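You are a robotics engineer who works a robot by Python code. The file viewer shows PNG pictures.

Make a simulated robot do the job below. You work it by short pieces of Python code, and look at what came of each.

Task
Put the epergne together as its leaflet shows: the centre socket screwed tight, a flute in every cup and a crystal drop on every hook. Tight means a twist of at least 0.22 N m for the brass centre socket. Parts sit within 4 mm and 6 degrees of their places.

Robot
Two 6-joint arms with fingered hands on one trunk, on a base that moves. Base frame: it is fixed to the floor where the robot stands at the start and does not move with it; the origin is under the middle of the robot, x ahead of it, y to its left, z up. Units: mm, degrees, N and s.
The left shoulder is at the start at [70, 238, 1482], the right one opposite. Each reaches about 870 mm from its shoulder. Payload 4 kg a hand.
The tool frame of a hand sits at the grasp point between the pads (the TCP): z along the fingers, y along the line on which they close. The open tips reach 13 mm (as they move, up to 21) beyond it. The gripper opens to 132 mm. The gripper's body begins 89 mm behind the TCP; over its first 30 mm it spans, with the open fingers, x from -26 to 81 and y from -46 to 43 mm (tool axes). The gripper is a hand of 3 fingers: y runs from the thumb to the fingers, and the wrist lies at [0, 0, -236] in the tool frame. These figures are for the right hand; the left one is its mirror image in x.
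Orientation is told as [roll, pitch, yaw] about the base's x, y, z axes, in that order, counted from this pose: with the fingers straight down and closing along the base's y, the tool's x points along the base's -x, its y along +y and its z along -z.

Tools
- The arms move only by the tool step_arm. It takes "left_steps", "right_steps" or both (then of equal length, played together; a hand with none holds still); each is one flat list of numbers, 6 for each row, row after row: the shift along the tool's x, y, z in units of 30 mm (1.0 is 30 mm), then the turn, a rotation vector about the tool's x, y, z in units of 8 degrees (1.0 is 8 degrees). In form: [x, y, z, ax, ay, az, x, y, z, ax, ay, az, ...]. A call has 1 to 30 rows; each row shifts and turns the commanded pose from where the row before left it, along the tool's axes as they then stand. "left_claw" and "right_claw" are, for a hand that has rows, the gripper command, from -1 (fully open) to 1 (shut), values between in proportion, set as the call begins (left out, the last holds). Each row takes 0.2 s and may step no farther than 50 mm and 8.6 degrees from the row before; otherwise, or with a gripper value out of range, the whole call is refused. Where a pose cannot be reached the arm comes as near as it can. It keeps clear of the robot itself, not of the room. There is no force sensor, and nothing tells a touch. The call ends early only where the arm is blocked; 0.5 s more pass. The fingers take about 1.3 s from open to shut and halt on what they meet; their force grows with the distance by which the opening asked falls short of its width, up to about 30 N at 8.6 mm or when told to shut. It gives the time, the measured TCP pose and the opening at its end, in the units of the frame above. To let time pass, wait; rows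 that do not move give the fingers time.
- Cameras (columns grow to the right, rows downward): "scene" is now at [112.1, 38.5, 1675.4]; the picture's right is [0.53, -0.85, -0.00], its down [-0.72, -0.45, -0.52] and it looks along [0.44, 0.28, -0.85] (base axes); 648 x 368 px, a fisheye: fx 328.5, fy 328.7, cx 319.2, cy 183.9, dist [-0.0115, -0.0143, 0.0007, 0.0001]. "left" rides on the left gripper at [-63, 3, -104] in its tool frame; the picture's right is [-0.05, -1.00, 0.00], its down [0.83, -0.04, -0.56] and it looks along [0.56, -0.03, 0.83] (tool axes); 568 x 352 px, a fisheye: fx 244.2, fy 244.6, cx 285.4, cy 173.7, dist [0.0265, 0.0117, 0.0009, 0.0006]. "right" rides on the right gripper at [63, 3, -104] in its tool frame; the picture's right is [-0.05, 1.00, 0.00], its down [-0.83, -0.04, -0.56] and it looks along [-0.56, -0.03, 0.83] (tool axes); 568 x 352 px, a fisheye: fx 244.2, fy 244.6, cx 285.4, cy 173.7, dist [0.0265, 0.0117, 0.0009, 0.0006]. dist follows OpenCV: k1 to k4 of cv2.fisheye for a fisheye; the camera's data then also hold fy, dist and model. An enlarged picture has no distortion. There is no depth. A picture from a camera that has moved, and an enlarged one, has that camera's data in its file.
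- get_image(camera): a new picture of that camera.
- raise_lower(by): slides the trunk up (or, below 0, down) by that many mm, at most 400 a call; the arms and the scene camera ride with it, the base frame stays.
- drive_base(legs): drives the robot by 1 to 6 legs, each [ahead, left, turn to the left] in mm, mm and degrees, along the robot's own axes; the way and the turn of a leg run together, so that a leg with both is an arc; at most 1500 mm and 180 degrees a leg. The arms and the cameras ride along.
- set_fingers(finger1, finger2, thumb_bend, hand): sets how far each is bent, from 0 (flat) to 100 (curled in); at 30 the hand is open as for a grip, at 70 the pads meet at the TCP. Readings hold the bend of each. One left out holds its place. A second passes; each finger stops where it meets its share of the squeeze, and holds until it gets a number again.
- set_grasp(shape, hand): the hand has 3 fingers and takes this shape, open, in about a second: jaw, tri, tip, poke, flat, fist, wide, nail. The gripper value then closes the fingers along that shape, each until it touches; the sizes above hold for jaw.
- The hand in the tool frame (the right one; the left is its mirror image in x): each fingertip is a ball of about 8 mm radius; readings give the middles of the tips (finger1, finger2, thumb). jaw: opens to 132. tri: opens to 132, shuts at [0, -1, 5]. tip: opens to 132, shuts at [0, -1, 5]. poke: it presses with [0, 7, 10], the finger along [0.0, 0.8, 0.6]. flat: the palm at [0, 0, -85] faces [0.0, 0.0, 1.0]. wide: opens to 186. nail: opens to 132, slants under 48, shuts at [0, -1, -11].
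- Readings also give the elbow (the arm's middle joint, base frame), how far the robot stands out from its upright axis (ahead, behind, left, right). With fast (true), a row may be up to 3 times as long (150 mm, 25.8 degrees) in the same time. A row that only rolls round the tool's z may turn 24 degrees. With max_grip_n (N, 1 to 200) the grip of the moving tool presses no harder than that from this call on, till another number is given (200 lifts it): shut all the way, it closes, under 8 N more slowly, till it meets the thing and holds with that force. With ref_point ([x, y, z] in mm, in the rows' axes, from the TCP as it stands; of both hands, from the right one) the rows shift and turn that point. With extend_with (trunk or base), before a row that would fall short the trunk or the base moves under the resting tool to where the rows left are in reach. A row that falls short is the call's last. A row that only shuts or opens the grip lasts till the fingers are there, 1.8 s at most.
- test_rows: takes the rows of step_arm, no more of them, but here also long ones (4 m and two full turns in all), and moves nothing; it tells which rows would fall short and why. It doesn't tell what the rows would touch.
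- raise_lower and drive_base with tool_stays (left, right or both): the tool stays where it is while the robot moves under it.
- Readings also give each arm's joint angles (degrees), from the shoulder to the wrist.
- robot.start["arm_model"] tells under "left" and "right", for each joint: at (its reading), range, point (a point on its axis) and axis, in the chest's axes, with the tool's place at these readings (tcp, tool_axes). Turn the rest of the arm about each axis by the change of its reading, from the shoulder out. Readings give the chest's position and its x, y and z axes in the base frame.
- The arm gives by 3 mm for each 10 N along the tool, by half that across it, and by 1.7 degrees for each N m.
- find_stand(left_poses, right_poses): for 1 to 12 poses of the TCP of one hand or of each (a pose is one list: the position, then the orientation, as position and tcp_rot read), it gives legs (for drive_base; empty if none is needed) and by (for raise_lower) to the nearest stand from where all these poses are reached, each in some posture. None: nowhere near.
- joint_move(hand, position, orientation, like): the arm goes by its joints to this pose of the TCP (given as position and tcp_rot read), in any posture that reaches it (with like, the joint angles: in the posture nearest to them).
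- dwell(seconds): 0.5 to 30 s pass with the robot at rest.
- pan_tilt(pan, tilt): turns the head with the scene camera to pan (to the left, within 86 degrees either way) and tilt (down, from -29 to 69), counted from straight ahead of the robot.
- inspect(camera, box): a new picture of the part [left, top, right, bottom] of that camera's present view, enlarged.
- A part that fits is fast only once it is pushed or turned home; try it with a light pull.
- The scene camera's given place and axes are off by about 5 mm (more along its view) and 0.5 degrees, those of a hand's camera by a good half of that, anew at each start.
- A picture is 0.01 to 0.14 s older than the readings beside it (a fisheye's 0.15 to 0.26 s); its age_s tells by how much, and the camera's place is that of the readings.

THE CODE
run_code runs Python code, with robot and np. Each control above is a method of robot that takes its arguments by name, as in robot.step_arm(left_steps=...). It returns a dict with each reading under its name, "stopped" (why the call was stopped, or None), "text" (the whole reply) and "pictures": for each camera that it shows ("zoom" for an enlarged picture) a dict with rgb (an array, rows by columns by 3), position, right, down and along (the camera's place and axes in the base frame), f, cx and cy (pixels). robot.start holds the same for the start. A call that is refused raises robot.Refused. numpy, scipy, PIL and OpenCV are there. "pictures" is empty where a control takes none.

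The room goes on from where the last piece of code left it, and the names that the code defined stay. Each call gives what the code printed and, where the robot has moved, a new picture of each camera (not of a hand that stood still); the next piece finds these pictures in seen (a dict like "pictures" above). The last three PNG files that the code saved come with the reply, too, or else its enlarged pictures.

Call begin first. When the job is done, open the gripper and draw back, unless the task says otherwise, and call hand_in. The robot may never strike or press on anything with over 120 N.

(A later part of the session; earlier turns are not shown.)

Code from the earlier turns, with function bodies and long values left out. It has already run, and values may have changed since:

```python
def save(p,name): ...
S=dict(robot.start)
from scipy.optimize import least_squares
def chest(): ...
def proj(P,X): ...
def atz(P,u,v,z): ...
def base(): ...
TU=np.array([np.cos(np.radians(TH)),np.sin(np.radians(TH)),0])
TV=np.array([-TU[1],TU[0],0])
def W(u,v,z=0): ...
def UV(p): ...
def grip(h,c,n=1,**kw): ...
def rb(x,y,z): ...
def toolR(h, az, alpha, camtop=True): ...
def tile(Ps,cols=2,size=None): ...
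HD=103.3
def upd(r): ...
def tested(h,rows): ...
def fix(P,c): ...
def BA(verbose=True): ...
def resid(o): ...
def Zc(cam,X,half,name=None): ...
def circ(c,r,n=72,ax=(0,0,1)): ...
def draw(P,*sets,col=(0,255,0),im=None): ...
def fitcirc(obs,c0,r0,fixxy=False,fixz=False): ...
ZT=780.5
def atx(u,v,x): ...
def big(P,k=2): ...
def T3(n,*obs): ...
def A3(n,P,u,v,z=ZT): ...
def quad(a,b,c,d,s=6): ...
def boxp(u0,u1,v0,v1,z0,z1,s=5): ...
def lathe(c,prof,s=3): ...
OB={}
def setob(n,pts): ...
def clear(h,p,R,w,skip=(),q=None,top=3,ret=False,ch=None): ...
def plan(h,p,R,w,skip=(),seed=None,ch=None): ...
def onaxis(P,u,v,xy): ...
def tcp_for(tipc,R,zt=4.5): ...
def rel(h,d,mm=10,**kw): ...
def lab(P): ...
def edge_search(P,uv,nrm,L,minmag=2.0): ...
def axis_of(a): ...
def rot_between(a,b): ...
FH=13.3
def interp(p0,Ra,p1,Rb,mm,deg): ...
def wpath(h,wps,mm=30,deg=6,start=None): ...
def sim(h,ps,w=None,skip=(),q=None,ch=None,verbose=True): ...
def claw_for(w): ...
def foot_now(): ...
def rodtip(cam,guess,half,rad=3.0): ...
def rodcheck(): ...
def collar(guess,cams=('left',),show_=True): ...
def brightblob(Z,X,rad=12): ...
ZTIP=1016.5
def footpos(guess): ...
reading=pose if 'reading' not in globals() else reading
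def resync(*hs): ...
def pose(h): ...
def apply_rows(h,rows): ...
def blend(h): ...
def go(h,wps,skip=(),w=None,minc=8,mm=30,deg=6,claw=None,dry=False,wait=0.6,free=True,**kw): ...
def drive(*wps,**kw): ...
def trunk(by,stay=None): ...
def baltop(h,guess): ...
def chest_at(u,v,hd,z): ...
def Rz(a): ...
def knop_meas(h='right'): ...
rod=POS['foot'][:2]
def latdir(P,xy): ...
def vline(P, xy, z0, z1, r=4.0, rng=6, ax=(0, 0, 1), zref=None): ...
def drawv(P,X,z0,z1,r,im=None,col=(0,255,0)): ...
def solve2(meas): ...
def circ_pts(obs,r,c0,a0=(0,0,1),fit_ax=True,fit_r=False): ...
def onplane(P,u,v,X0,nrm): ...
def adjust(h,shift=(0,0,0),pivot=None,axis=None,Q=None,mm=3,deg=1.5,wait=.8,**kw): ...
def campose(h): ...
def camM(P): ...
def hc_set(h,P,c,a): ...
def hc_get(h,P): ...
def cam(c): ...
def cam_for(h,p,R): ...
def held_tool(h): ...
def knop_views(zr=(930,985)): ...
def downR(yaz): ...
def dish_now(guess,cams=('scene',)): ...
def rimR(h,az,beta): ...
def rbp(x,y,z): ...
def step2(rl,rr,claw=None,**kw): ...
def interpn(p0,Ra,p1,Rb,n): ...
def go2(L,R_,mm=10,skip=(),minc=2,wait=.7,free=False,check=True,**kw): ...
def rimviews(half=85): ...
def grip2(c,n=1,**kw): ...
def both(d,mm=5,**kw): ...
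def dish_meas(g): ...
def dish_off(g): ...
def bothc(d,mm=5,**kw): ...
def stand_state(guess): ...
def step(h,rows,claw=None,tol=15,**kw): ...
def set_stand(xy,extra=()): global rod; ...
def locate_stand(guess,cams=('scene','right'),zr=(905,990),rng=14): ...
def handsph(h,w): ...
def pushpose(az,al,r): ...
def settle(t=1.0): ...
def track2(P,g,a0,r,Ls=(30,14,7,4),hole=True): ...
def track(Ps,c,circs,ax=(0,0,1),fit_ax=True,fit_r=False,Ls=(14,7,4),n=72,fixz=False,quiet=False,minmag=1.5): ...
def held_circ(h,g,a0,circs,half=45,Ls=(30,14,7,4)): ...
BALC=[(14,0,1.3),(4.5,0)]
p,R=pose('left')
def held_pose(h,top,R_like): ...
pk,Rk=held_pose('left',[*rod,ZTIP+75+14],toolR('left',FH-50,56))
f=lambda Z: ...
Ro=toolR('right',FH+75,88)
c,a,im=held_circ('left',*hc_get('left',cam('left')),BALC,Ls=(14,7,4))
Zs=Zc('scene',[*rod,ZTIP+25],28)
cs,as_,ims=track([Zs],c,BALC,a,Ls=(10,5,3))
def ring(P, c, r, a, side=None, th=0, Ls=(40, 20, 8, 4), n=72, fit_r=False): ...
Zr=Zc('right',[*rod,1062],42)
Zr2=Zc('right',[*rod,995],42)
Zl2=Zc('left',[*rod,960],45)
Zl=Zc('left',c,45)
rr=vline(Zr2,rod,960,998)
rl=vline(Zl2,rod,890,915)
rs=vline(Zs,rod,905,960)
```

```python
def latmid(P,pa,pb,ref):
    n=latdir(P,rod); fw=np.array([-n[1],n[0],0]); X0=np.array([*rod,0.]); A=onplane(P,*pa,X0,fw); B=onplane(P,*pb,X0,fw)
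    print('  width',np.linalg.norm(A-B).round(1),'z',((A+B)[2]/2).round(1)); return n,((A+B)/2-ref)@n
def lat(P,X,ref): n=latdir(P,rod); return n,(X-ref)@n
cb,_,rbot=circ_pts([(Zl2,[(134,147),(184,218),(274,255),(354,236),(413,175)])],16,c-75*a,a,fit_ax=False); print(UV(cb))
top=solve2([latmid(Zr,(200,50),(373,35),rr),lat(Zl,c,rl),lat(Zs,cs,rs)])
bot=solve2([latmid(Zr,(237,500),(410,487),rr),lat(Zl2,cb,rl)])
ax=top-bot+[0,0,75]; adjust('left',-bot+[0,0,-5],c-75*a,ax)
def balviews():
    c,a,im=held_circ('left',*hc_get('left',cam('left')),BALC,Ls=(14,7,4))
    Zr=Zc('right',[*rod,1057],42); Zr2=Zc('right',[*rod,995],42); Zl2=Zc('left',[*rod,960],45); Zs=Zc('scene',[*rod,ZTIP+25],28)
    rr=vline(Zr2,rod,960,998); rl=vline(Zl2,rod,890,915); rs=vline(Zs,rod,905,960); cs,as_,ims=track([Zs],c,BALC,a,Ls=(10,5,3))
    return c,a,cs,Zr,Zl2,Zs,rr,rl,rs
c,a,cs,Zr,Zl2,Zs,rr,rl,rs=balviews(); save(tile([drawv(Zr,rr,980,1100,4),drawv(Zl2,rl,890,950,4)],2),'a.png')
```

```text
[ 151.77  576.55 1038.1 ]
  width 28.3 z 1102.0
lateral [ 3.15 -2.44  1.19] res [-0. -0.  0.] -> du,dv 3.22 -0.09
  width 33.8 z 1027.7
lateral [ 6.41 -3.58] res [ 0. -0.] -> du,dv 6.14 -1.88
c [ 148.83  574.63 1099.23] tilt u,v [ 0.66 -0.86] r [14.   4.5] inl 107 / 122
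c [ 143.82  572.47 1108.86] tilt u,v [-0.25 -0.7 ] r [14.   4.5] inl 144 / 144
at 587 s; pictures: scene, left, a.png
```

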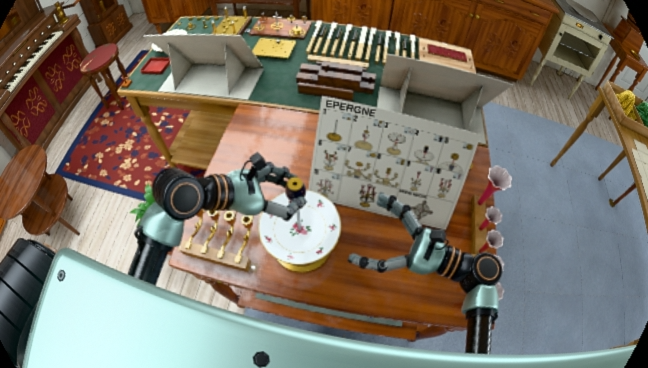

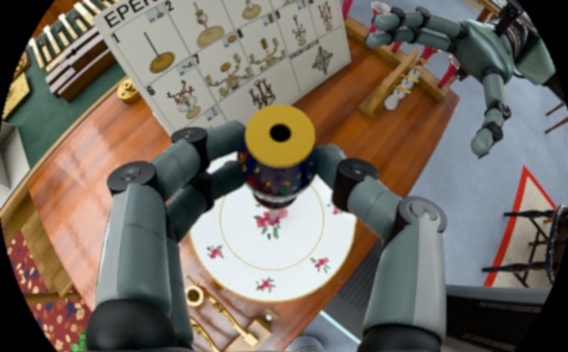

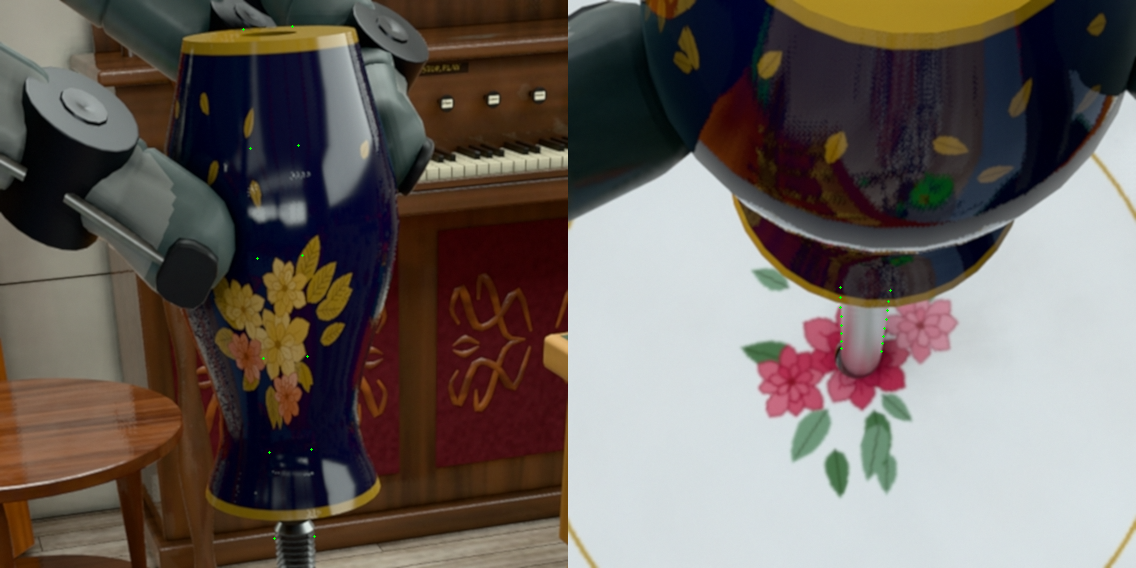

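```python
cb,_,rbot=circ_pts([(Zl2,[(165,196),(215,272),(305,306),(385,289),(445,225)])],17,c-75*a,a,fit_ax=False); print(UV(cb))
top=solve2([latmid(Zr,(181,47),(358,35),rr),lat(Zl,c,rl),lat(Zs,cs,rs)])
bot=solve2([latmid(Zr,(206,497),(381,487),rr),lat(Zl2,cb,rl)])
if np.linalg.norm(bot)<2:
    adjust('left',-bot,c-75*a,top-bot+[0,0,75]); adjust('left',[0,0,-18],mm=1.5); print(reading('left')[0]-pose('left')[0])
    c,a,im=held_circ('left',*hc_get('left',cam('left')),BALC,Ls=(14,7,4)); print(held_tool('left'))
    save(tile([Zc('right',[*rod,1035],42),im],2),'a.png')
```

```text
[ 149.2   574.35 1023.08]
  width 28.9 z 1098.1
lateral [0.16 0.65 0.86] res [-0.01 -0.01  0.01] -> du,dv -0.07 -0.95
  width 34.1 z 1023.3
lateral [0.31 0.55] res [0. 0.] -> du,dv 0.08 -0.95
[-0.76 -0.76  0.49]
c [ 146.95  575.92 1079.14] tilt u,v [-0.89  0.02] r [14.   4.5] inl 114 / 122
(array([-22.13,  -0.67, -11.  ]), array([-0.79, -0.03, -0.61]))
at 592 s; pictures: scene, left, a.png
```

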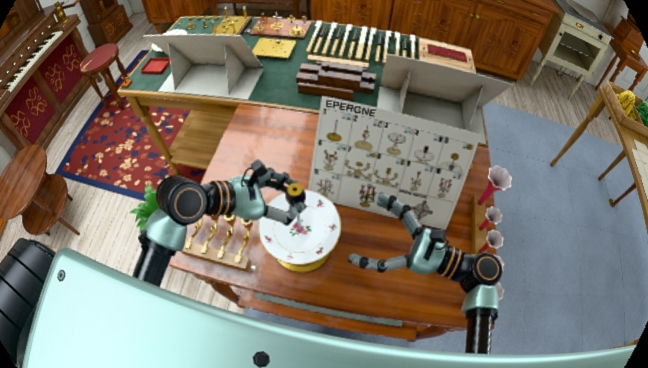

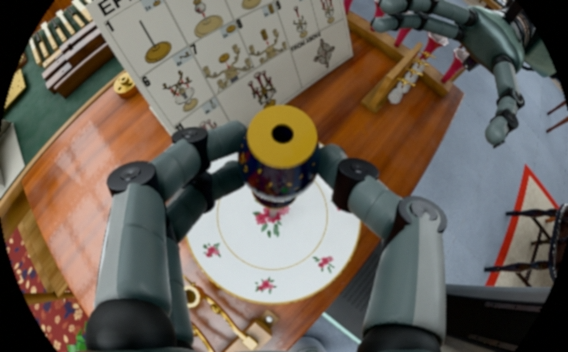

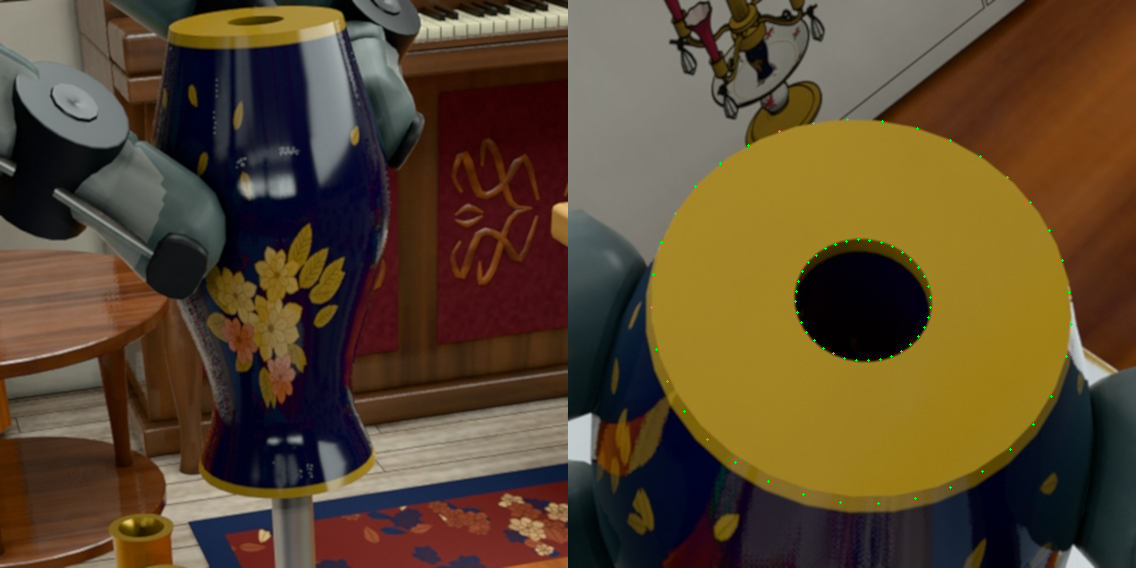

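```python
adjust('left',1.0*TU+[0,0,-45],mm=3); print(reading('left')[0]-pose('left')[0])
c,a,im=held_circ('left',*hc_get('left',cam('left')),BALC,Ls=(14,7,4)); print(held_tool('left'))
Zs=Zc('scene',[*rod,990],28); cs,as_,ims=track([Zs],c,BALC,a,Ls=(10,5,3)); rs=vline(Zs,rod,892,915)
Zr=Zc('right',[*rod,990],45); ct,_,q=ring(Zr,c,14,a,th=1.3); rr=vline(Zr,rod,938,952)
top=solve2([lat(Zs,cs,rs),lat(Zr,ct,rr)])
save(tile([drawv(Zr,rr,930,1040,4,draw(Zr,_)),drawv(Zs,rs,890,1000,4,ims[0])],2),'a.png')
```

```text
[-0.63 -1.99  1.19]
c [ 148.17  575.25 1036.5 ] tilt u,v [-1.3   0.41] r [14.   4.5] inl 114 / 129
(array([-21.72,  -0.71, -11.  ]), array([-0.78, -0.03, -0.62]))
c [ 142.55  573.38 1047.48] tilt u,v [-1.   -0.36] r [14.   4.5] inl 144 / 144
lateral [-0.33 -1.35] res [-0. -0.] -> du,dv -1.43 -0.17
at 597 s; pictures: scene, left, a.png
```

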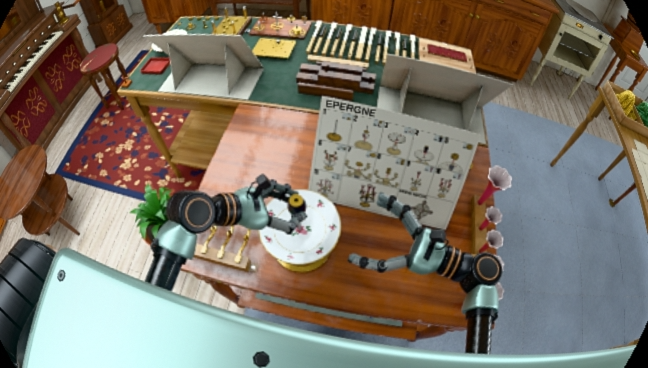

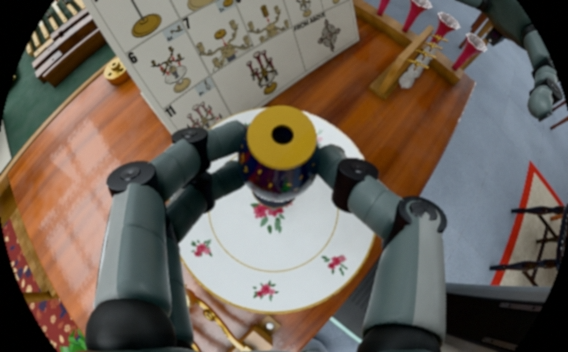

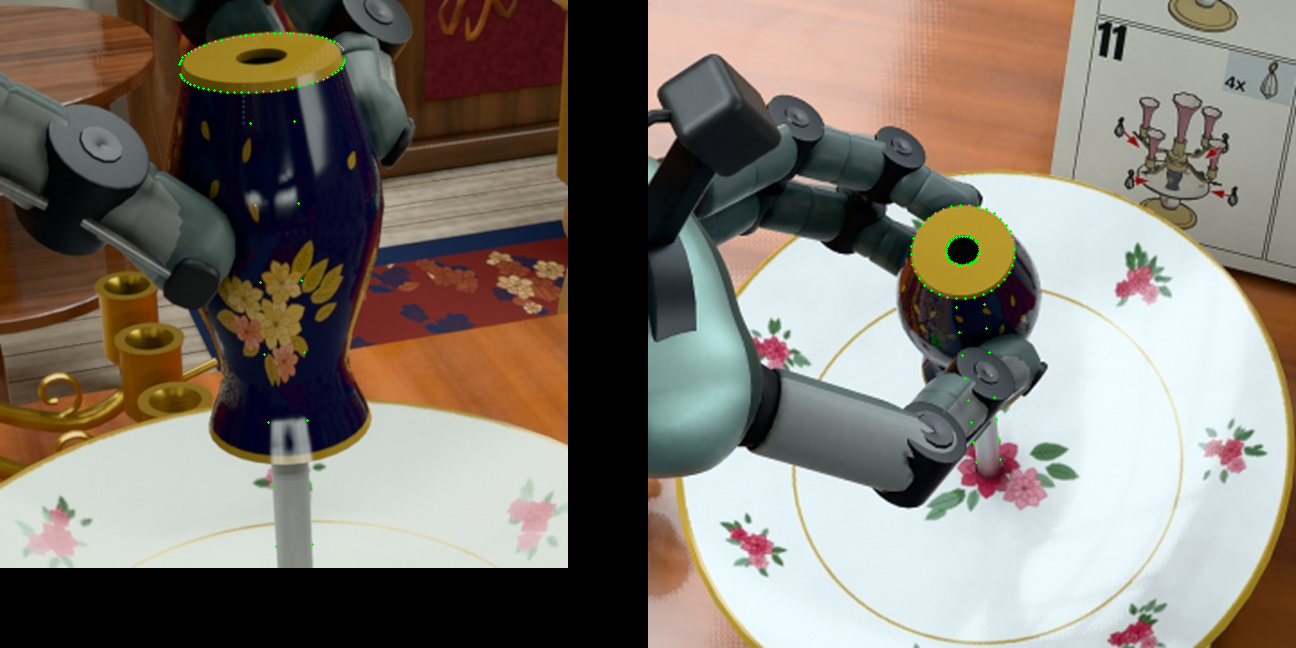

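```python
adjust('left',[0,0,0],c-75*a,top+[0,0,75]); adjust('left',[0,0,-28],mm=2); print(reading('left')[0]-pose('left')[0],S['left_fingertips'])
g,a0=hc_get('left',cam('left')); print(UV(g)); save(tile([Zc('left',g,45),Zc('right',[*rod,970],45)],2),'a.png')
```

```text
[-0.92 -0.11  1.62] [[-12.0, 23.8, 3.5], [11.5, 25.0, 6.0], [-0.3, -25.2, 4.2]]
[ 149.06  577.19 1007.1 ]
at 602 s; pictures: scene, left, a.png
```

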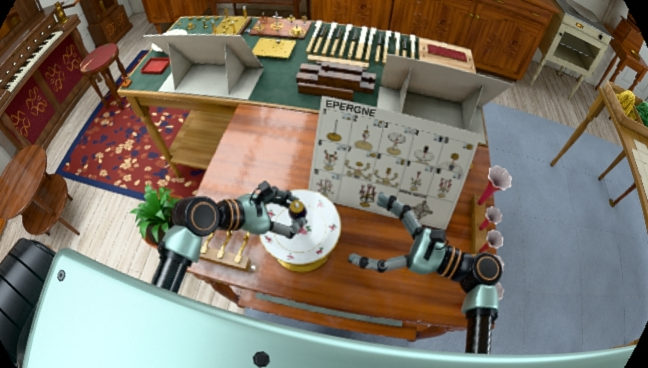

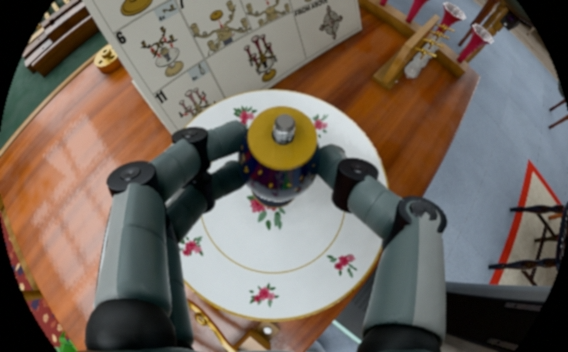

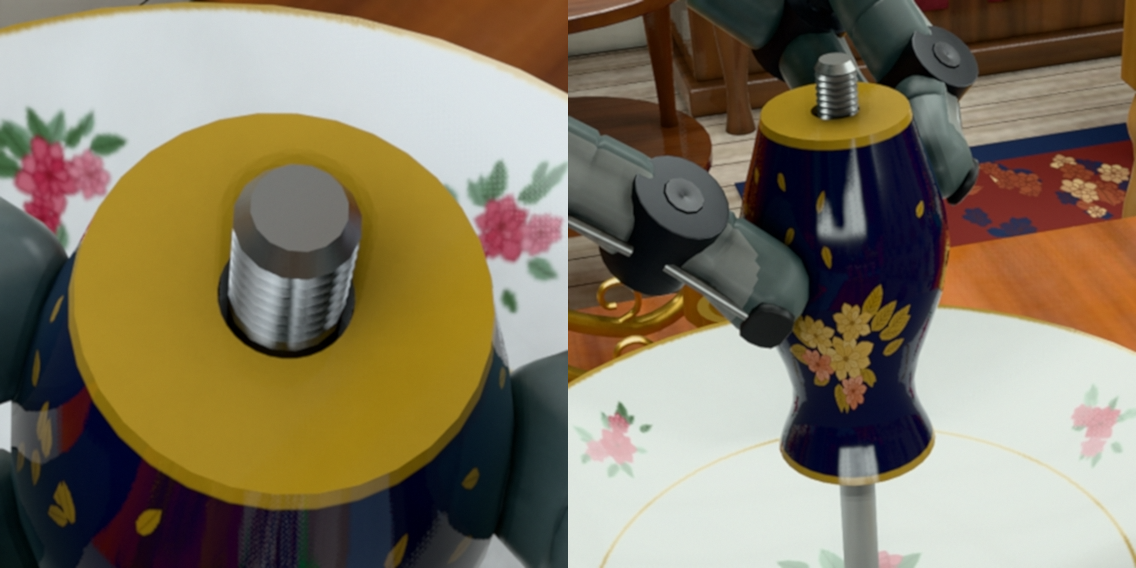

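```python
p,R=pose('left'); go('left',[(p+[0,0,-40],None)],skip=['foot'],mm=4,free=False); g,a0=hc_get('left',cam('left')); print(UV(g))
adjust('left',[0,0,-(g[2]-960.5)-.5],mm=1.5); grip('left',claw_for(64)); settle(.5)
set_stand(rod,(('bal',885.4),))
p,R=pose('left'); hz=R[:,2].copy(); hz[2]=0; hz/=np.linalg.norm(hz)
go('left',[(p-50*hz+[0,0,25],None,12)],w=64,minc=2)
Zr=Zc('right',[*rod,945],50); Zl=Zc('left',[*rod,950],62); c,a,im=track([Zl],[*rod,960.5],BALC[:1],Ls=(20,10,5,3))
save(tile([draw(Zr,circ([*rod,885.4],17,24),circ([*rod,960.5],14,24)),im[0]],2),'a.png')
```

```text
sim left: n=10 ikerr 0.0 dq 2 qend [-20.  11. 109.  54. -57.  31.] j1min 11.0 [(33.0, 'dish', 'ftip'), (40.7, 'knop', 'ftip'), (106.1, 'arm0', 'fbase')]
left at [144.64 579.26 944.1 ] err [-1.3 -0.9  1.2] 0.2 w 32.6
[148.07 577.04 968.  ]
left width 64.1 bend [51.0, 51.0, 51.0] tips [[-12.0, 39.2, 4.8], [11.9, 40.0, 5.2], [0.1, -40.6, 4.3]]
sim left: n=5 ikerr 0.0 dq 3 qend [-27.  24. 115.  64. -51.  34.] j1min 11.0 [(13.6, 'bal', 'ftip'), (27.7, 'dish', 'ftip'), (28.0, 'foot', 'ftip')]
left at [112.69 618.87 961.  ] err [-2.2 -0.6  1.1] 0.2 w 64.1
c [147.16 577.51 962.33] tilt u,v [-0.51  0.73] r [14.] inl 66 / 66
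at 611 s; pictures: scene, left, a.png
```

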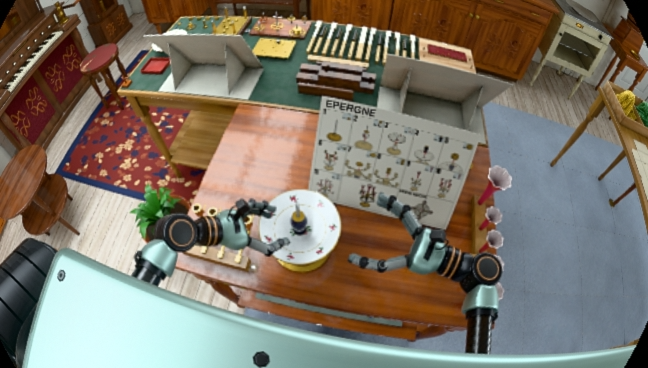

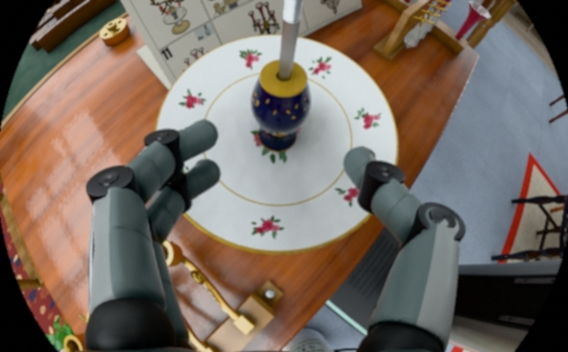

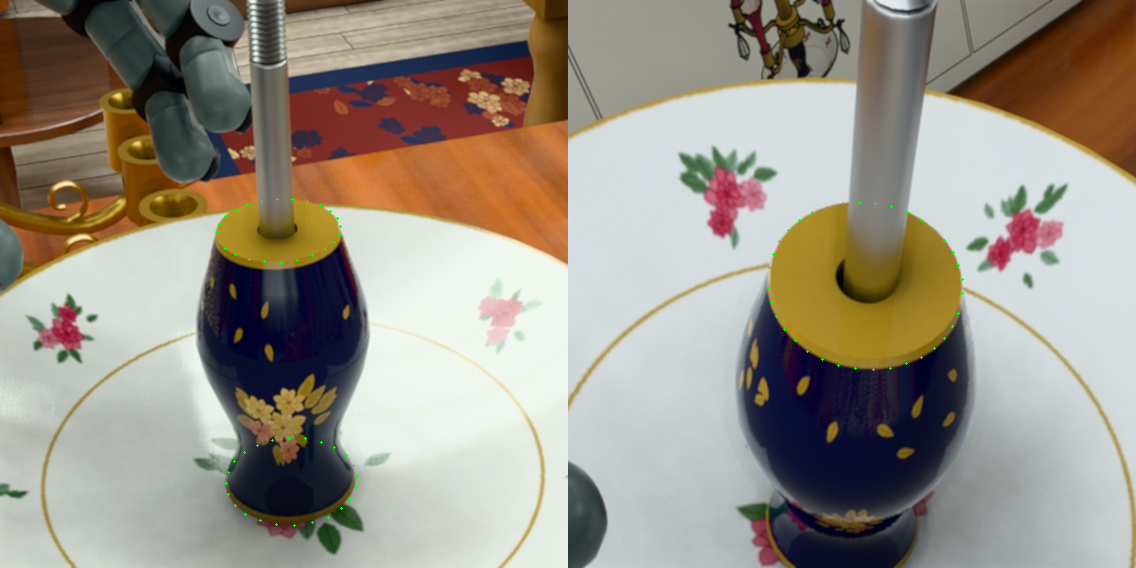

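```python
p,R=pose('left'); go('left',[(p+[0,0,60]+30*TV,None)]); trunk(60)
def travel(hs=('left','right')):
    hd=base()[2]
    for h in hs:
        s=1 if h=='left' else -1
        go(h,[(rb(500,s*215,S['chest position'][2]-330),toolR(h,hd-s*10,55))],claw=None,deg=5)
travel()
for turn,bv in((45,-275),(60,-260)):
  for cz in(1250,1300):
    bu=579+70*np.sin(np.radians(turn))-238*np.cos(np.radians(turn))
    ch=chest_at(bu,bv,90+turn,cz); print(turn,cz,round(bu))
    for z in(798,900,1050): plan('right',W(579,588,z),toolR('right',HD,18),85,skip=['hub','table'],seed=[40,40,0,50,0,-80,90],ch=ch)
```

```text
sim left: n=3 ikerr 0.0 dq 8 qend [-30.  43. 124.  70. -43.  47.] j1min 24.0 [(50.0, 'dish', 'ftip'), (50.2, 'bal', 'ttip'), (57.1, 'foot', 'ttip')]
left at [ 113.    647.57 1020.  ] err [-0.9 -1.6 -0.3] 0.2 w 64.1
chest z 1487.0 L [ 112.89  648.83 1080.2 ] R [ 109.25  420.86 1111.8 ]
sim left: n=9 ikerr 0.0 dq 8 qend [-15.   7. 133.  12. -63.  86.] j1min 7.0 [(86.3, 'foot', 'ttip'), (129.5, 'bal', 'ttip'), (156.3, 'dish', 'ftip')]
left at [ 222.59  660.82 1157.5 ] err [ 1.2 -0.9  0.5] 0.4 w 64.2
sim right: n=15 ikerr 0.0 dq 8 qend [-15.   2. 133.  10. -64.  82.] j1min 2.0 [(185.2, 'foot', 'ttip'), (188.1, 'flute0', 'wrist'), (195.2, 'droprack', 'wrist')]
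right at [ 222.01  234.11 1153.3 ] err [-0.2  2.2 -3.7] 0.4 w 119.0
45 1250 460
ik 0.0 [ 33.37  44.29   0.    40.97  31.43 -67.34 104.09] [(-8.9, 'leaflet2', 'elbow'), (-1.0, 'green', 'ftip'), (32.0, 'greenstuff', 'fbase')]
ik 0.0 [ 31.81  51.49   0.    57.31  36.23 -82.17 109.58] [(-15.7, 'leaflet2', 'elbow'), (74.7, 'greenstuff', 'ftip'), (93.4, 'leaflet', 'palm')]
ik 0.0 [  46.58   55.35    0.     62.93   33.58 -100.98  107.8 ] [(34.3, 'leaflet2', 'elbow'), (66.3, 'leaflet', 'tmid'), (213.4, 'greenstuff', 'ftip')]
45 1300 460
ik 0.0 [ 42.98  40.06   0.    19.67  27.34 -54.81  96.57] [(-1.0, 'green', 'ftip'), (32.0, 'greenstuff', 'fbase'), (52.6, 'leaflet2', 'forearm')]
ik 0.0 [ 31.17  48.21   0.    51.17  34.23 -75.48 107.65] [(22.8, 'leaflet2', 'elbow'), (74.7, 'greenstuff', 'ftip'), (93.4, 'leaflet', 'palm')]
ik 0.0 [ 39.57  55.34   0.    62.91  36.46 -94.74 109.73] [(63.9, 'leaflet2', 'elbow'), (66.3, 'leaflet', 'tmid'), (213.4, 'greenstuff', 'ftip')]
60 1250 521
ik 0.0 [ -5.12  66.29   0.    59.99  60.7  -58.93 125.95] [(-7.1, 'leaflet2', 'forearm'), (-1.0, 'green', 'ftip'), (32.0, 'greenstuff', 'fbase')]
ik 11.4 [-24.18  90.01   0.    67.55  87.   -55.57 131.89] [(74.7, 'greenstuff', 'ftip'), (81.7, 'leaflet2', 'forearm'), (93.4, 'leaflet', 'palm')]
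ik 26.7 [  5.75  90.01   0.    65.15  77.59 -85.3  125.36] [(66.3, 'leaflet', 'tmid'), (126.6, 'leaflet2', 'fbase'), (213.4, 'greenstuff', 'ftip')]
60 1300 521
ik 0.0 [  3.47  57.57   0.    49.79  52.84 -56.58 119.14] [(-1.0, 'green', 'ftip'), (10.3, 'leaflet2', 'forearm'), (32.0, 'greenstuff', 'fbase')]
ik 0.0 [-17.67  79.48   0.    67.37  74.48 -55.74 132.15] [(74.7, 'greenstuff', 'ftip'), (76.1, 'leaflet2', 'forearm'), (93.4, 'leaflet', 'palm')]
ik 27.2 [ -4.25  90.01   0.    65.17  81.4  -76.41 127.09] [(66.3, 'leaflet', 'tmid'), (126.6, 'leaflet2', 'fbase'), (213.4, 'greenstuff', 'ftip')]
at 623 s; pictures: scene, right, left
```

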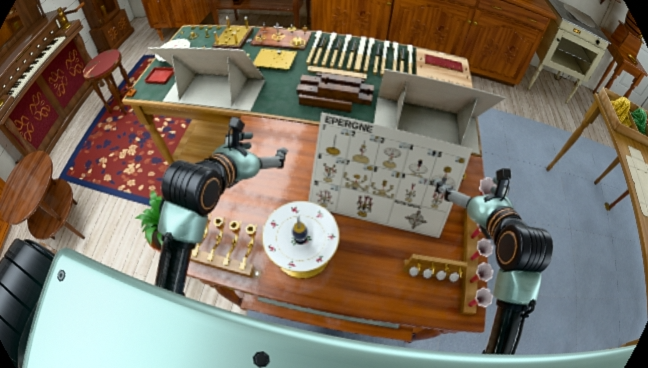

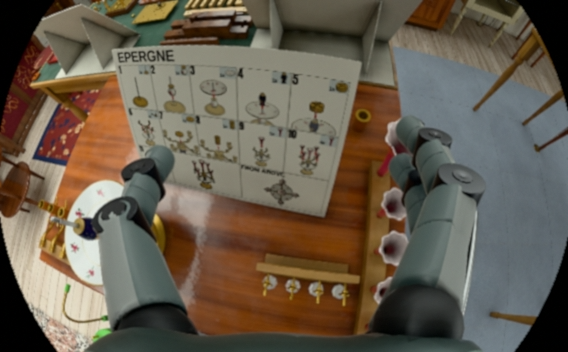

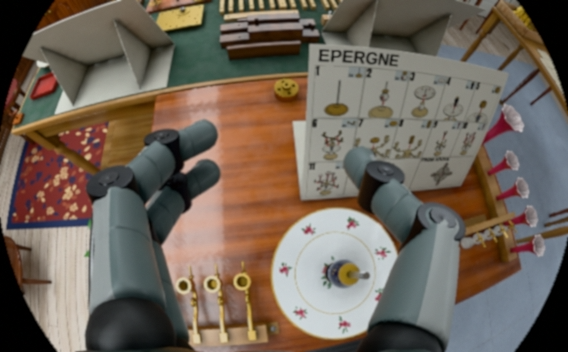

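```python
upd(robot.pan_tilt(pan=0,tilt=55))
drive([*W(-400,440)[:2],13.3],[*W(-420,-450)[:2],13.3])
drive([*W(435,-460)[:2],13.3]); drive([*W(435,-460)[:2],13.3+135])
upd(robot.pan_tilt(pan=-45,tilt=55))
```

```text
base [-430.3  -437.55] -0.8 t 630.4
base [ 443.08 -453.39] 0.6 t 636.2
base [ 438.28 -460.68] 137.7 t 643.1
at 645 s; pictures: scene, right, left
```

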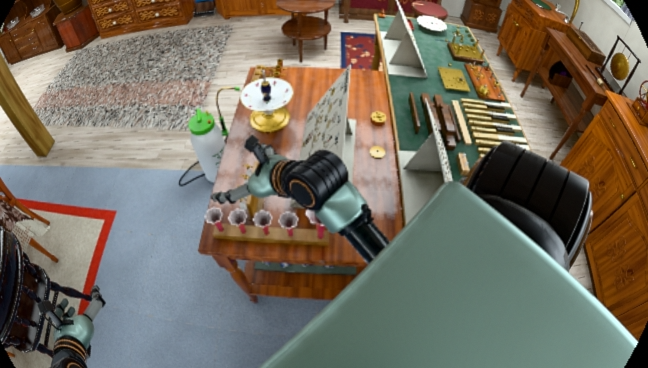

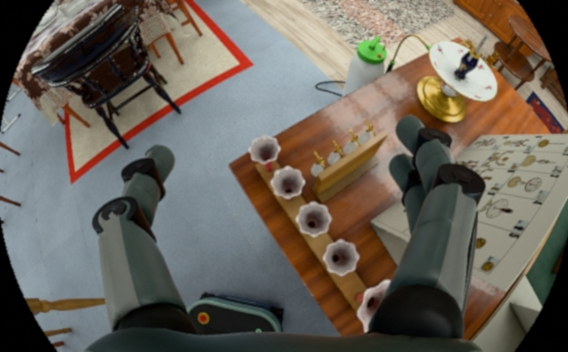

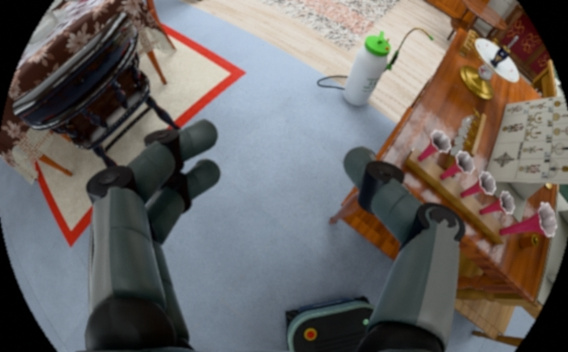

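```python
drive([*W(440,-288)[:2],13.3+135]); print(UV(pose('right')[0]))
Rh=toolR('right',HD,18)
go('right',[(W(400,400,1170),toolR('right',HD+15,45)),(W(570,540,1130),toolR('right',HD,30))],claw=claw_for(76),w=76,deg=5)
trunk(-110,'right')
for z in(1050,900,798): plan('right',W(579,588,z),Rh,76,skip=['hub','table'])
```

```text
STOPPED: stopped in leg 1: the robot was blocked (the scanner: something stands in the base's way); the commanded pose is now the measured one
base [ 438.17 -297.69] 137.8 t 651.2
[ 208.18  194.73 1154.6 ]
sim right: n=18 ikerr 4.8 dq 13 qend [-42. 104.  82.  75. -31. 155.] j1min 2.0 [(80.2, 'leaflet2', 'elbow'), (89.5, 'leaflet', 'ttip'), (242.5, 'tall', 'bracket')]
Traceback (most recent call last):
  File "code119", line 4, in <module>
    go('right',[(W(400,400,1170),toolR('right',HD+15,45)),(W(570,540,1130),toolR('right',HD,30))],claw=claw_for(76),w=76,deg=5)
    ~~^^^^^^^^^^^^^^^^^^^^^^^^^^^^^^^^^^^^^^^^^^^^^^^^^^^^^^^^^^^^^^^^^^^^^^^^^^^^^^^^^^^^^^^^^^^^^^^^^^^^^^^^^^^^^^^^^^^^^^^^^
  File "code57", line 26, in go
    if e>3 or c<minc or dq>35: raise RuntimeError('path refused by my check')
                               ^^^^^^^^^^^^^^^^^^^^^^^^^^^^^^^^^^^^^^^^^^^^^^
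RuntimeError: path refused by my check
at 651 s; pictures: scene, right, left
```

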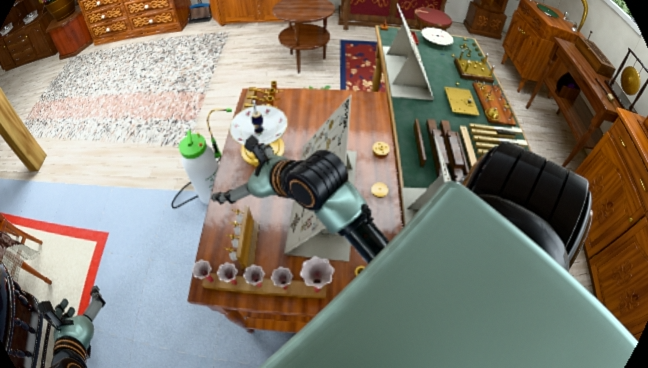

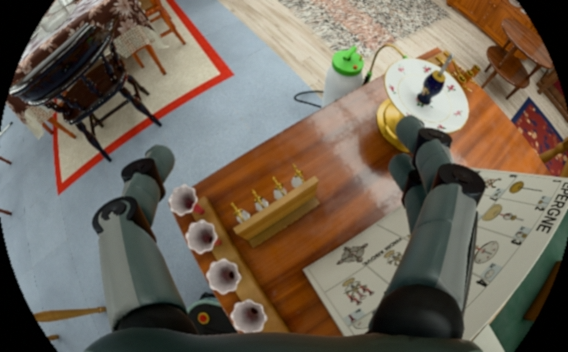

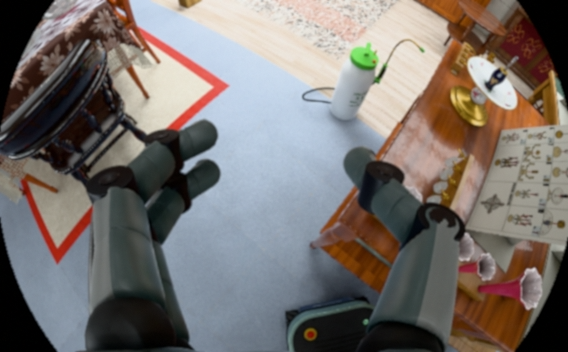

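```python
Rh=toolR('right',HD,25); cp=np.array(S['chest position']); C=chest()[1]
for cz in(1270,1290,1330):
    ch=(np.array([*cp[:2],cz]),C); print(cz)
    for z in(798,900,1000,1100): plan('right',W(579,586,z),Rh,76,skip=['hub','table','green'],seed=[40,40,0,50,30,-80,100],ch=ch)
go('right',[(W(300,480,1160),toolR('right',HD+25,45)),(W(450,590,1140),toolR('right',HD+10,35)),(W(579,610,1110),toolR('right',HD,30))],w=76,deg=5,dry=True)
```

```text
1270
ik 0.0 [ 25.21  48.62   0.    40.11  37.53 -55.08 104.31] [(8.3, 'leaflet2', 'elbow'), (31.4, 'greenstuff', 'fbase'), (75.0, 'leaflet', 'tbase')]
ik 0.0 [ 18.69  59.08   0.    59.11  44.75 -68.26 113.19] [(8.9, 'leaflet2', 'elbow'), (76.6, 'greenstuff', 'ftip'), (91.3, 'leaflet', 'wrist')]
ik 0.0 [ 21.84  67.16   0.    66.67  49.97 -78.89 115.69] [(49.8, 'leaflet2', 'elbow'), (55.4, 'leaflet', 'tbase'), (165.3, 'greenstuff', 'ftip')]
ik 0.0 [ 37.12  67.73   0.    67.08  45.23 -92.87 111.43] [(75.7, 'leaflet2', 'elbow'), (91.2, 'leaflet', 'ttip'), (262.1, 'greenstuff', 'ftip')]
1290
ik 0.0 [ 28.59  46.52   0.    33.22  36.23 -51.28 101.04] [(31.4, 'greenstuff', 'fbase'), (33.0, 'leaflet2', 'elbow'), (75.0, 'leaflet', 'tbase')]
ik 0.0 [ 19.13  57.08   0.    56.56  43.31 -66.08 112.03] [(21.8, 'leaflet2', 'elbow'), (76.6, 'greenstuff', 'ftip'), (91.3, 'leaflet', 'wrist')]
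ik 0.0 [ 20.39  65.95   0.    65.76  49.41 -76.63 115.67] [(55.4, 'leaflet', 'tbase'), (62.1, 'leaflet2', 'elbow'), (165.3, 'greenstuff', 'ftip')]
ik 0.0 [ 32.98  68.4    0.    67.54  47.37 -89.75 112.9 ] [(91.2, 'leaflet', 'ttip'), (91.5, 'leaflet2', 'elbow'), (262.1, 'greenstuff', 'ftip')]
1330
ik 5.6 [ 40.59  42.62   0.    10.75  34.36 -38.96  90.41] [(31.4, 'greenstuff', 'fbase'), (59.3, 'leaflet2', 'forearm'), (75.0, 'leaflet', 'tbase')]
ik 0.0 [ 21.08  52.98   0.    50.04  40.41 -61.28 108.98] [(51.2, 'leaflet2', 'elbow'), (76.6, 'greenstuff', 'ftip'), (91.3, 'leaflet', 'wrist')]
ik 0.0 [ 18.8   62.82   0.    63.08  47.41 -72.42 114.87] [(55.4, 'leaflet', 'tbase'), (85.1, 'leaflet2', 'elbow'), (165.3, 'greenstuff', 'ftip')]
ik 0.0 [ 26.29  68.57   0.    67.64  49.79 -83.92 114.91] [(91.2, 'leaflet', 'ttip'), (122.4, 'leaflet2', 'elbow'), (262.1, 'greenstuff', 'ftip')]
sim right: n=22 ikerr 0.0 dq 8 qend [ 22.  56.  54.  40. -62. 111.] j1min 2.0 [(71.3, 'leaflet', 'ttip'), (81.2, 'leaflet2', 'elbow'), (197.3, 'foot', 'ttip')]
at 651 s; pictures: none, as the robot has not moved
```

```python
go('right',[(W(300,480,1160),toolR('right',HD+25,45)),(W(450,590,1140),toolR('right',HD+10,35)),(W(579,610,1110),toolR('right',HD,30))],w=76,deg=5,claw=claw_for(76))
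go('right',[(W(579,590,1000),Rh)],w=76)
trunk(1312-S['chest position'][2],'right')
go('right',[(W(579,586,880),Rh)],w=76,mm=15,wait=1); print('elbow',UV(S['right_elbow']))
HUBC=[(30,0),(10.5,10)]
Z=Zc('right',W(579,588,803),50); c,a,im=track([Z],W(578.7,588,802.5),[(30,0)],fit_ax=False,fixz=True,Ls=(25,12,6,3)); save(im[0],'a.png')
```

```text
sim right: n=22 ikerr 0.0 dq 8 qend [ 22.  56.  54.  40. -62. 111.] j1min 2.0 [(71.3, 'leaflet', 'ttip'), (81.2, 'leaflet2', 'elbow'), (197.3, 'foot', 'ttip')]
right at [ 578.83  609.9  1107.8 ] err [-0.1 -0.1 -2.2] 0.3 w 76.2
sim right: n=4 ikerr 0.0 dq 8 qend [ 28.  47.  34.  36. -52. 102.] j1min 47.0 [(55.2, 'leaflet', 'tbase'), (117.1, 'leaflet2', 'fbase'), (165.3, 'greenstuff', 'ftip')]
right at [ 580.46  588.96 1000.7 ] err [ 1.7 -0.7  0.7] 0.3 w 76.2
chest z 1314.1 L [ -78.2  -120.44  981.8 ] R [ 580.83  590.11 1000.4 ]
sim right: n=9 ikerr 0.0 dq 2 qend [ 21.  53.  50.  40. -61. 109.] j1min 53.0 [(33.9, 'leaflet2', 'elbow'), (59.4, 'leaflet', 'tbase'), (60.2, 'hub', 'ftip')]
right at [577.89 587.21 881.8 ] err [-1.4  0.9  1.8] 0.2 w 76.2
elbow [ 647.96  179.45 1145.2 ]
c [580.93 586.47 802.5 ] tilt u,v [-0. -0.] r [30.] inl 71 / 72
at 667 s; pictures: scene, right, left, a.png
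```

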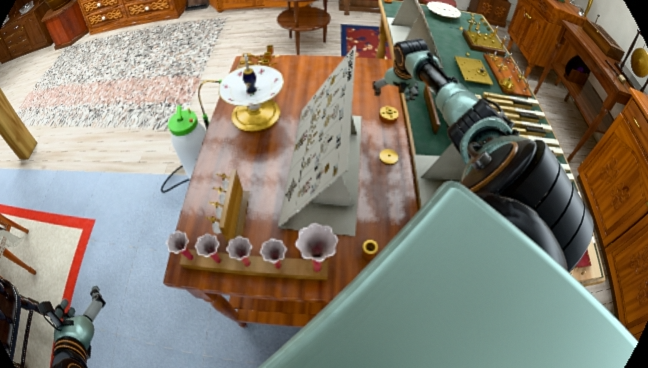

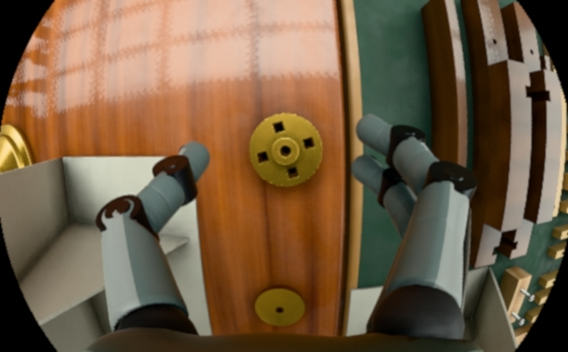

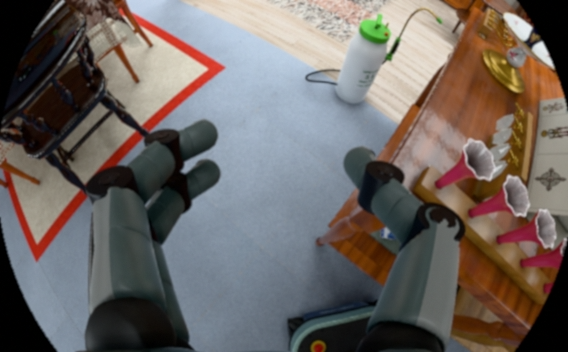

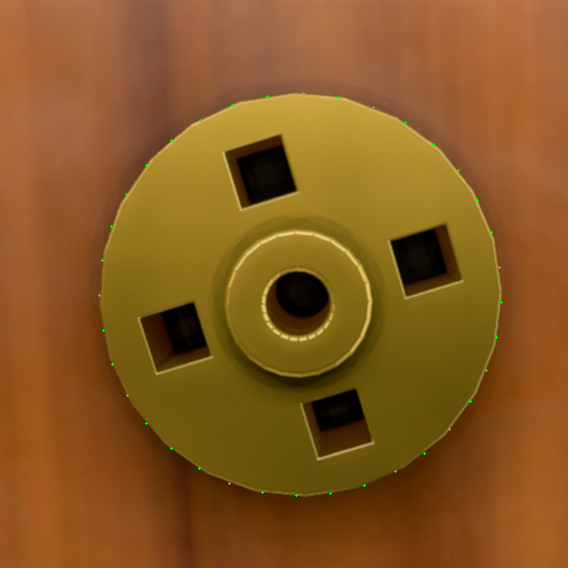

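```python
sq=[[(224,152),(283,134),(298,192),(241,210)],[(388,240),(447,223),(463,281),(405,298)],[(301,403),(359,387),(374,443),(318,460)],[(138,317),(196,301),(213,357),(157,375)]]
for s_ in sq:
    Q=np.array([atz(Z,*q,802.5) for q in s_]); m=Q.mean(0)-c; print('r',np.hypot(*m[:2]).round(2),'az',(np.degrees(np.arctan2(m@TV,m@TU))).round(1),'sides',np.linalg.norm(Q-np.roll(Q,1,0),axis=1))
g=tcp_for([*c[:2],ZT+15],Rh)
go('right',[(g+[0,0,15],Rh)],skip=['hub','green'],mm=12); go('right',[(g,Rh)],skip=['hub','green','table'],mm=4)
HUBC=[(30,0)]
c,a,i0=held_circ('right',c,[0,0,1],HUBC,80); print(held_tool('right'))
grip('right',claw_for(63)); grip('right',claw_for(49)); settle(.5)
adjust('right',[0,0,25],mm=5); c,a,i1=held_circ('right',*hc_get('right',cam('right')),HUBC,80); print(held_tool('right'),S['right_fingertips']); del OB['hub']
save(tile([i0,i1],2),'a.png')
```

```text
r 19.45 az 104.3 sides [8.78 9.07 8.67 8.84]
r 19.61 az 14.4 sides [8.97 9.04 8.9  8.95]
r 19.71 az -75.1 sides [9.13 9.09 8.87 8.9 ]
r 19.48 az -164.9 sides [9.17 9.08 8.77 8.94]
sim right: n=6 ikerr 0.0 dq 4 qend [ 28.  46.  32.  36. -50. 101.] j1min 46.0 [(16.0, 'table', 'ftip'), (33.9, 'leaflet2', 'elbow'), (34.7, 'greenstuff', 'fbase')]
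right at [580.1  582.68 814.4 ] err [-0.4 -2.  -0.2] 0.2 w 76.2
sim right: n=4 ikerr 0.0 dq 4 qend [ 33.  45.  24.  35. -46.  97.] j1min 45.0 [(29.9, 'greenstuff', 'fbase'), (47.6, 'leaflet2', 'forearm'), (75.6, 'leaflet', 'tbase')]
right at [580.69 584.28 799.5 ] err [-0.2 -0.3 -0.1] 0.1 w 76.0
c [579.99 586.2  802.68] tilt u,v [-0.6 -0.6] r [30.] inl 72 / 72
(array([ 2.38, -3.5 , -2.12]), array([ 0.41, -0.01, -0.91]))
right width 64.6 bend [50.0, 51.0, 51.0] tips [[11.8, 39.8, 5.2], [-11.1, 38.6, 5.1], [-0.4, -41.6, 5.5]]
right width 53.0 bend [54.0, 54.0, 54.0] tips [[12.0, 34.4, 5.5], [-12.4, 35.2, 4.7], [0.8, -34.4, 3.5]]
c [583.05 587.37 826.73] tilt u,v [-0.86 -0.79] r [30.] inl 71 / 72
(array([ 3.06,  1.15, -2.05]), array([ 0.41, -0.02, -0.91])) [[12.0, 34.4, 5.5], [-12.4, 35.2, 4.7], [0.8, -34.4, 3.5]]
at 676 s; pictures: scene, right, a.png
```

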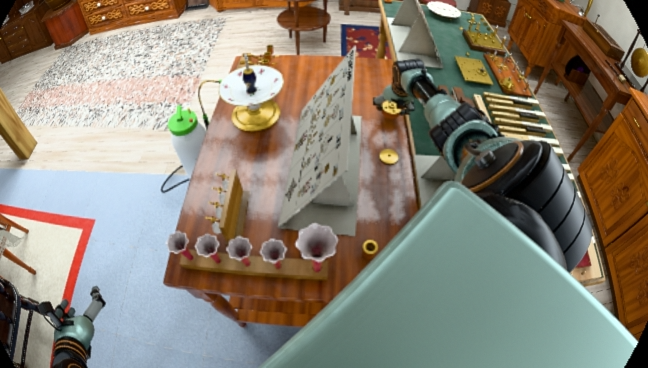

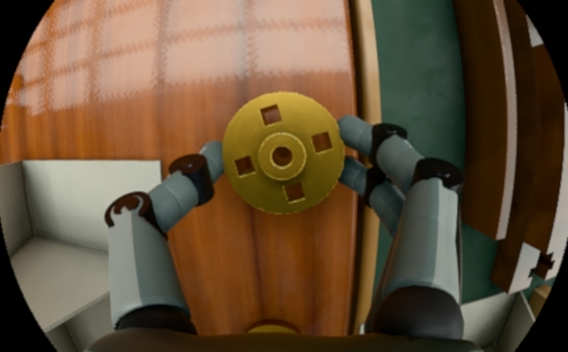

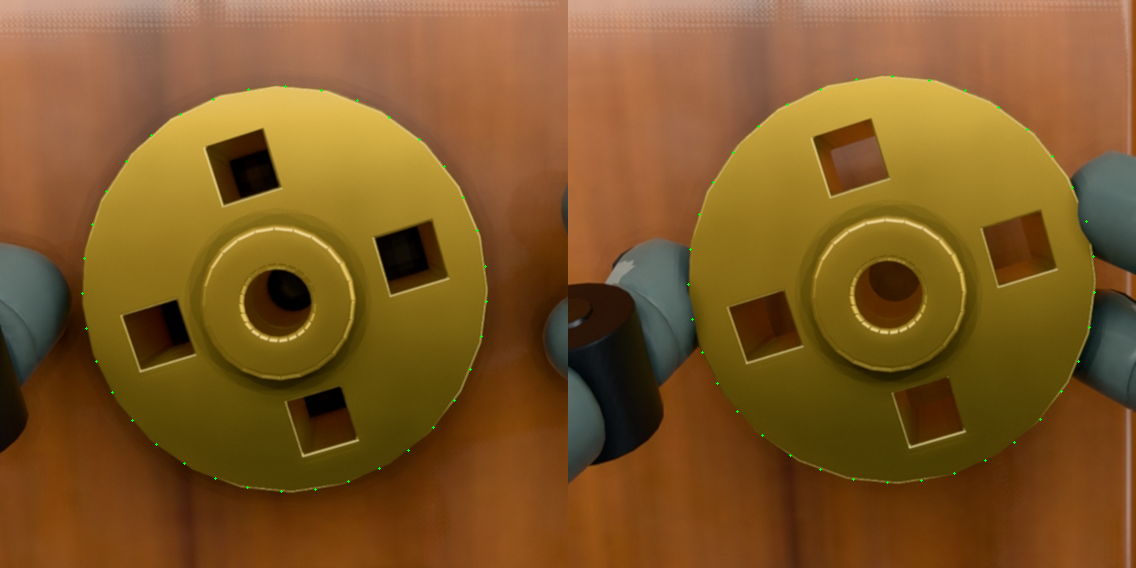

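```python
go('right',[(W(579,586,1000),Rh)],mm=20,minc=0,skip=['green'])
trunk(170)
go('right',[(W(450,585,1160),toolR('right',HD+10,25)),(W(300,480,1130),toolR('right',HD+25,25)),(W(230,330,1120),toolR('right',HD+50,25))],deg=5)
drive([*W(435,-460)[:2],13.3+135],[*W(435,-460)[:2],13.3]); upd(robot.pan_tilt(pan=0,tilt=55))
drive([*W(-420,-450)[:2],13.3]); drive([*W(-400,380)[:2],13.3])
print(UV(pose('right')[0]),UV(pose('left')[0]),S['right_fingertips'])
```

```text
sim right: n=9 ikerr 0.0 dq 5 qend [ 19.  65.  65.  49. -74. 116.] j1min 48.0 [(31.0, 'leaflet2', 'elbow'), (45.5, 'table', 'ftip'), (53.1, 'greenstuff', 'fmid')]
right at [578.34 587.41 998.8 ] err [-1.   1.2 -1.2] 0.1 w 53.2
chest z 1481.9 L [ -77.8  -121.36 1150.9 ] R [ 578.46  586.15 1169.3 ]
sim right: n=18 ikerr 0.0 dq 5 qend [ 17.  18. 104.  19. -95.  92.] j1min 18.0 [(85.9, 'leaflet', 'ftip'), (150.5, 'leaflet2', 'elbow'), (181.9, 'foot', 'ttip')]
right at [ 229.74  330.72 1118.6 ] err [-0.4  0.6 -1.4] 0.2 w 52.9
base [ 430.34 -458.19] 0.9 t 694.8
base [-405.68 -450.35] -0.3 t 702.2
base [-397.05  389.49] -0.9 t 707.5
[ 176.3    57.69 1118.9 ] [ 105.12  602.48 1151.3 ] [[12.1, 35.8, 4.6], [-12.3, 33.8, 4.9], [-0.4, -34.7, 3.7]]
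at 708 s; pictures: scene, right, left
```

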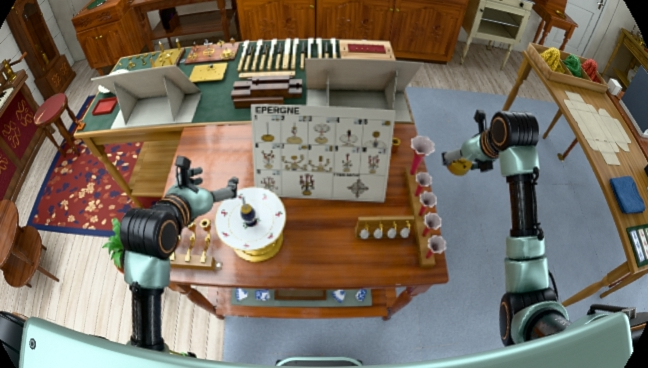

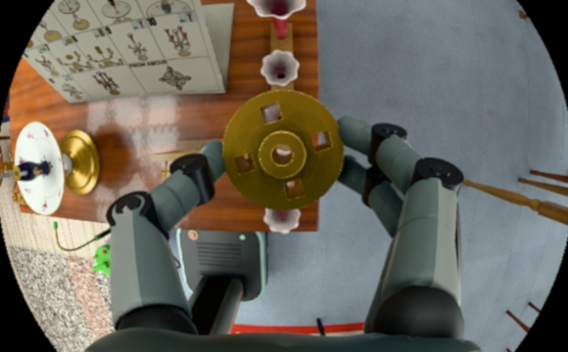

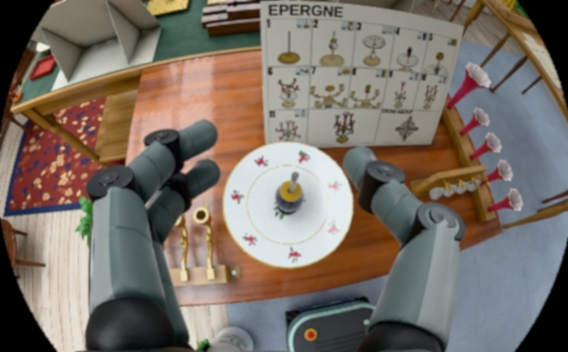

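```python
drive([*W(-340,392)[:2],13.3+33]); upd(robot.pan_tilt(pan=-12,tilt=52)); print(UV(pose('right')[0]),UV(pose('left')[0]))
c,a,i1=held_circ('right',*hc_get('right',cam('right')),HUBC,80); print(held_tool('right'))
pk,Rk=held_pose('right',[*rod,ZTIP+22+16],toolR('right',FH+120.4,25))
go('right',[(pk+[0,0,45]+10*TU-40*TV,Rk)],deg=5)
Ro=toolR('left',FH-40,85); go('left',[(np.array([*rod,995])-150*Ro[:,2],Ro)],claw=claw_for(120),w=120,deg=5)
go('right',[(pk,Rk)],mm=10,wait=1)
c,a,im=held_circ('right',*hc_get('right',cam('right')),HUBC,80)
save(tile([im,Zc('left',[*rod,ZTIP+10],45),Zc('scene',[*rod,ZTIP],28)],3,560),'a.png')
```

```text
base [-337.66  396.  ] 33.6 t 711.0
[ 320.6   439.02 1119.  ] [ -41.67  849.16 1151.3 ]
c [ 323.32  439.23 1121.32] tilt u,v [-4.34 -2.18] r [30.] inl 70 / 72
(array([ 3.33,  1.26, -0.76]), array([ 0.35, -0.01, -0.94]))
sim right: n=17 ikerr 8.7 dq 5 qend [  18.    1.  101.   25. -115.   14.] j1min 1.0 [(77.1, 'foot', 'ftip'), (110.6, 'leaflet', 'ftip'), (126.3, 'bal', 'ftip')]
Traceback (most recent call last):
  File "code124", line 5, in <module>
    go('right',[(pk+[0,0,45]+10*TU-40*TV,Rk)],deg=5)
    ~~^^^^^^^^^^^^^^^^^^^^^^^^^^^^^^^^^^^^^^^^^^^^^^
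  File "code57", line 26, in go
    if e>3 or c<minc or dq>35: raise RuntimeError('path refused by my check')
                               ^^^^^^^^^^^^^^^^^^^^^^^^^^^^^^^^^^^^^^^^^^^^^^
RuntimeError: path refused by my check
at 712 s; pictures: scene, right, left, 1257_zoom.png
```

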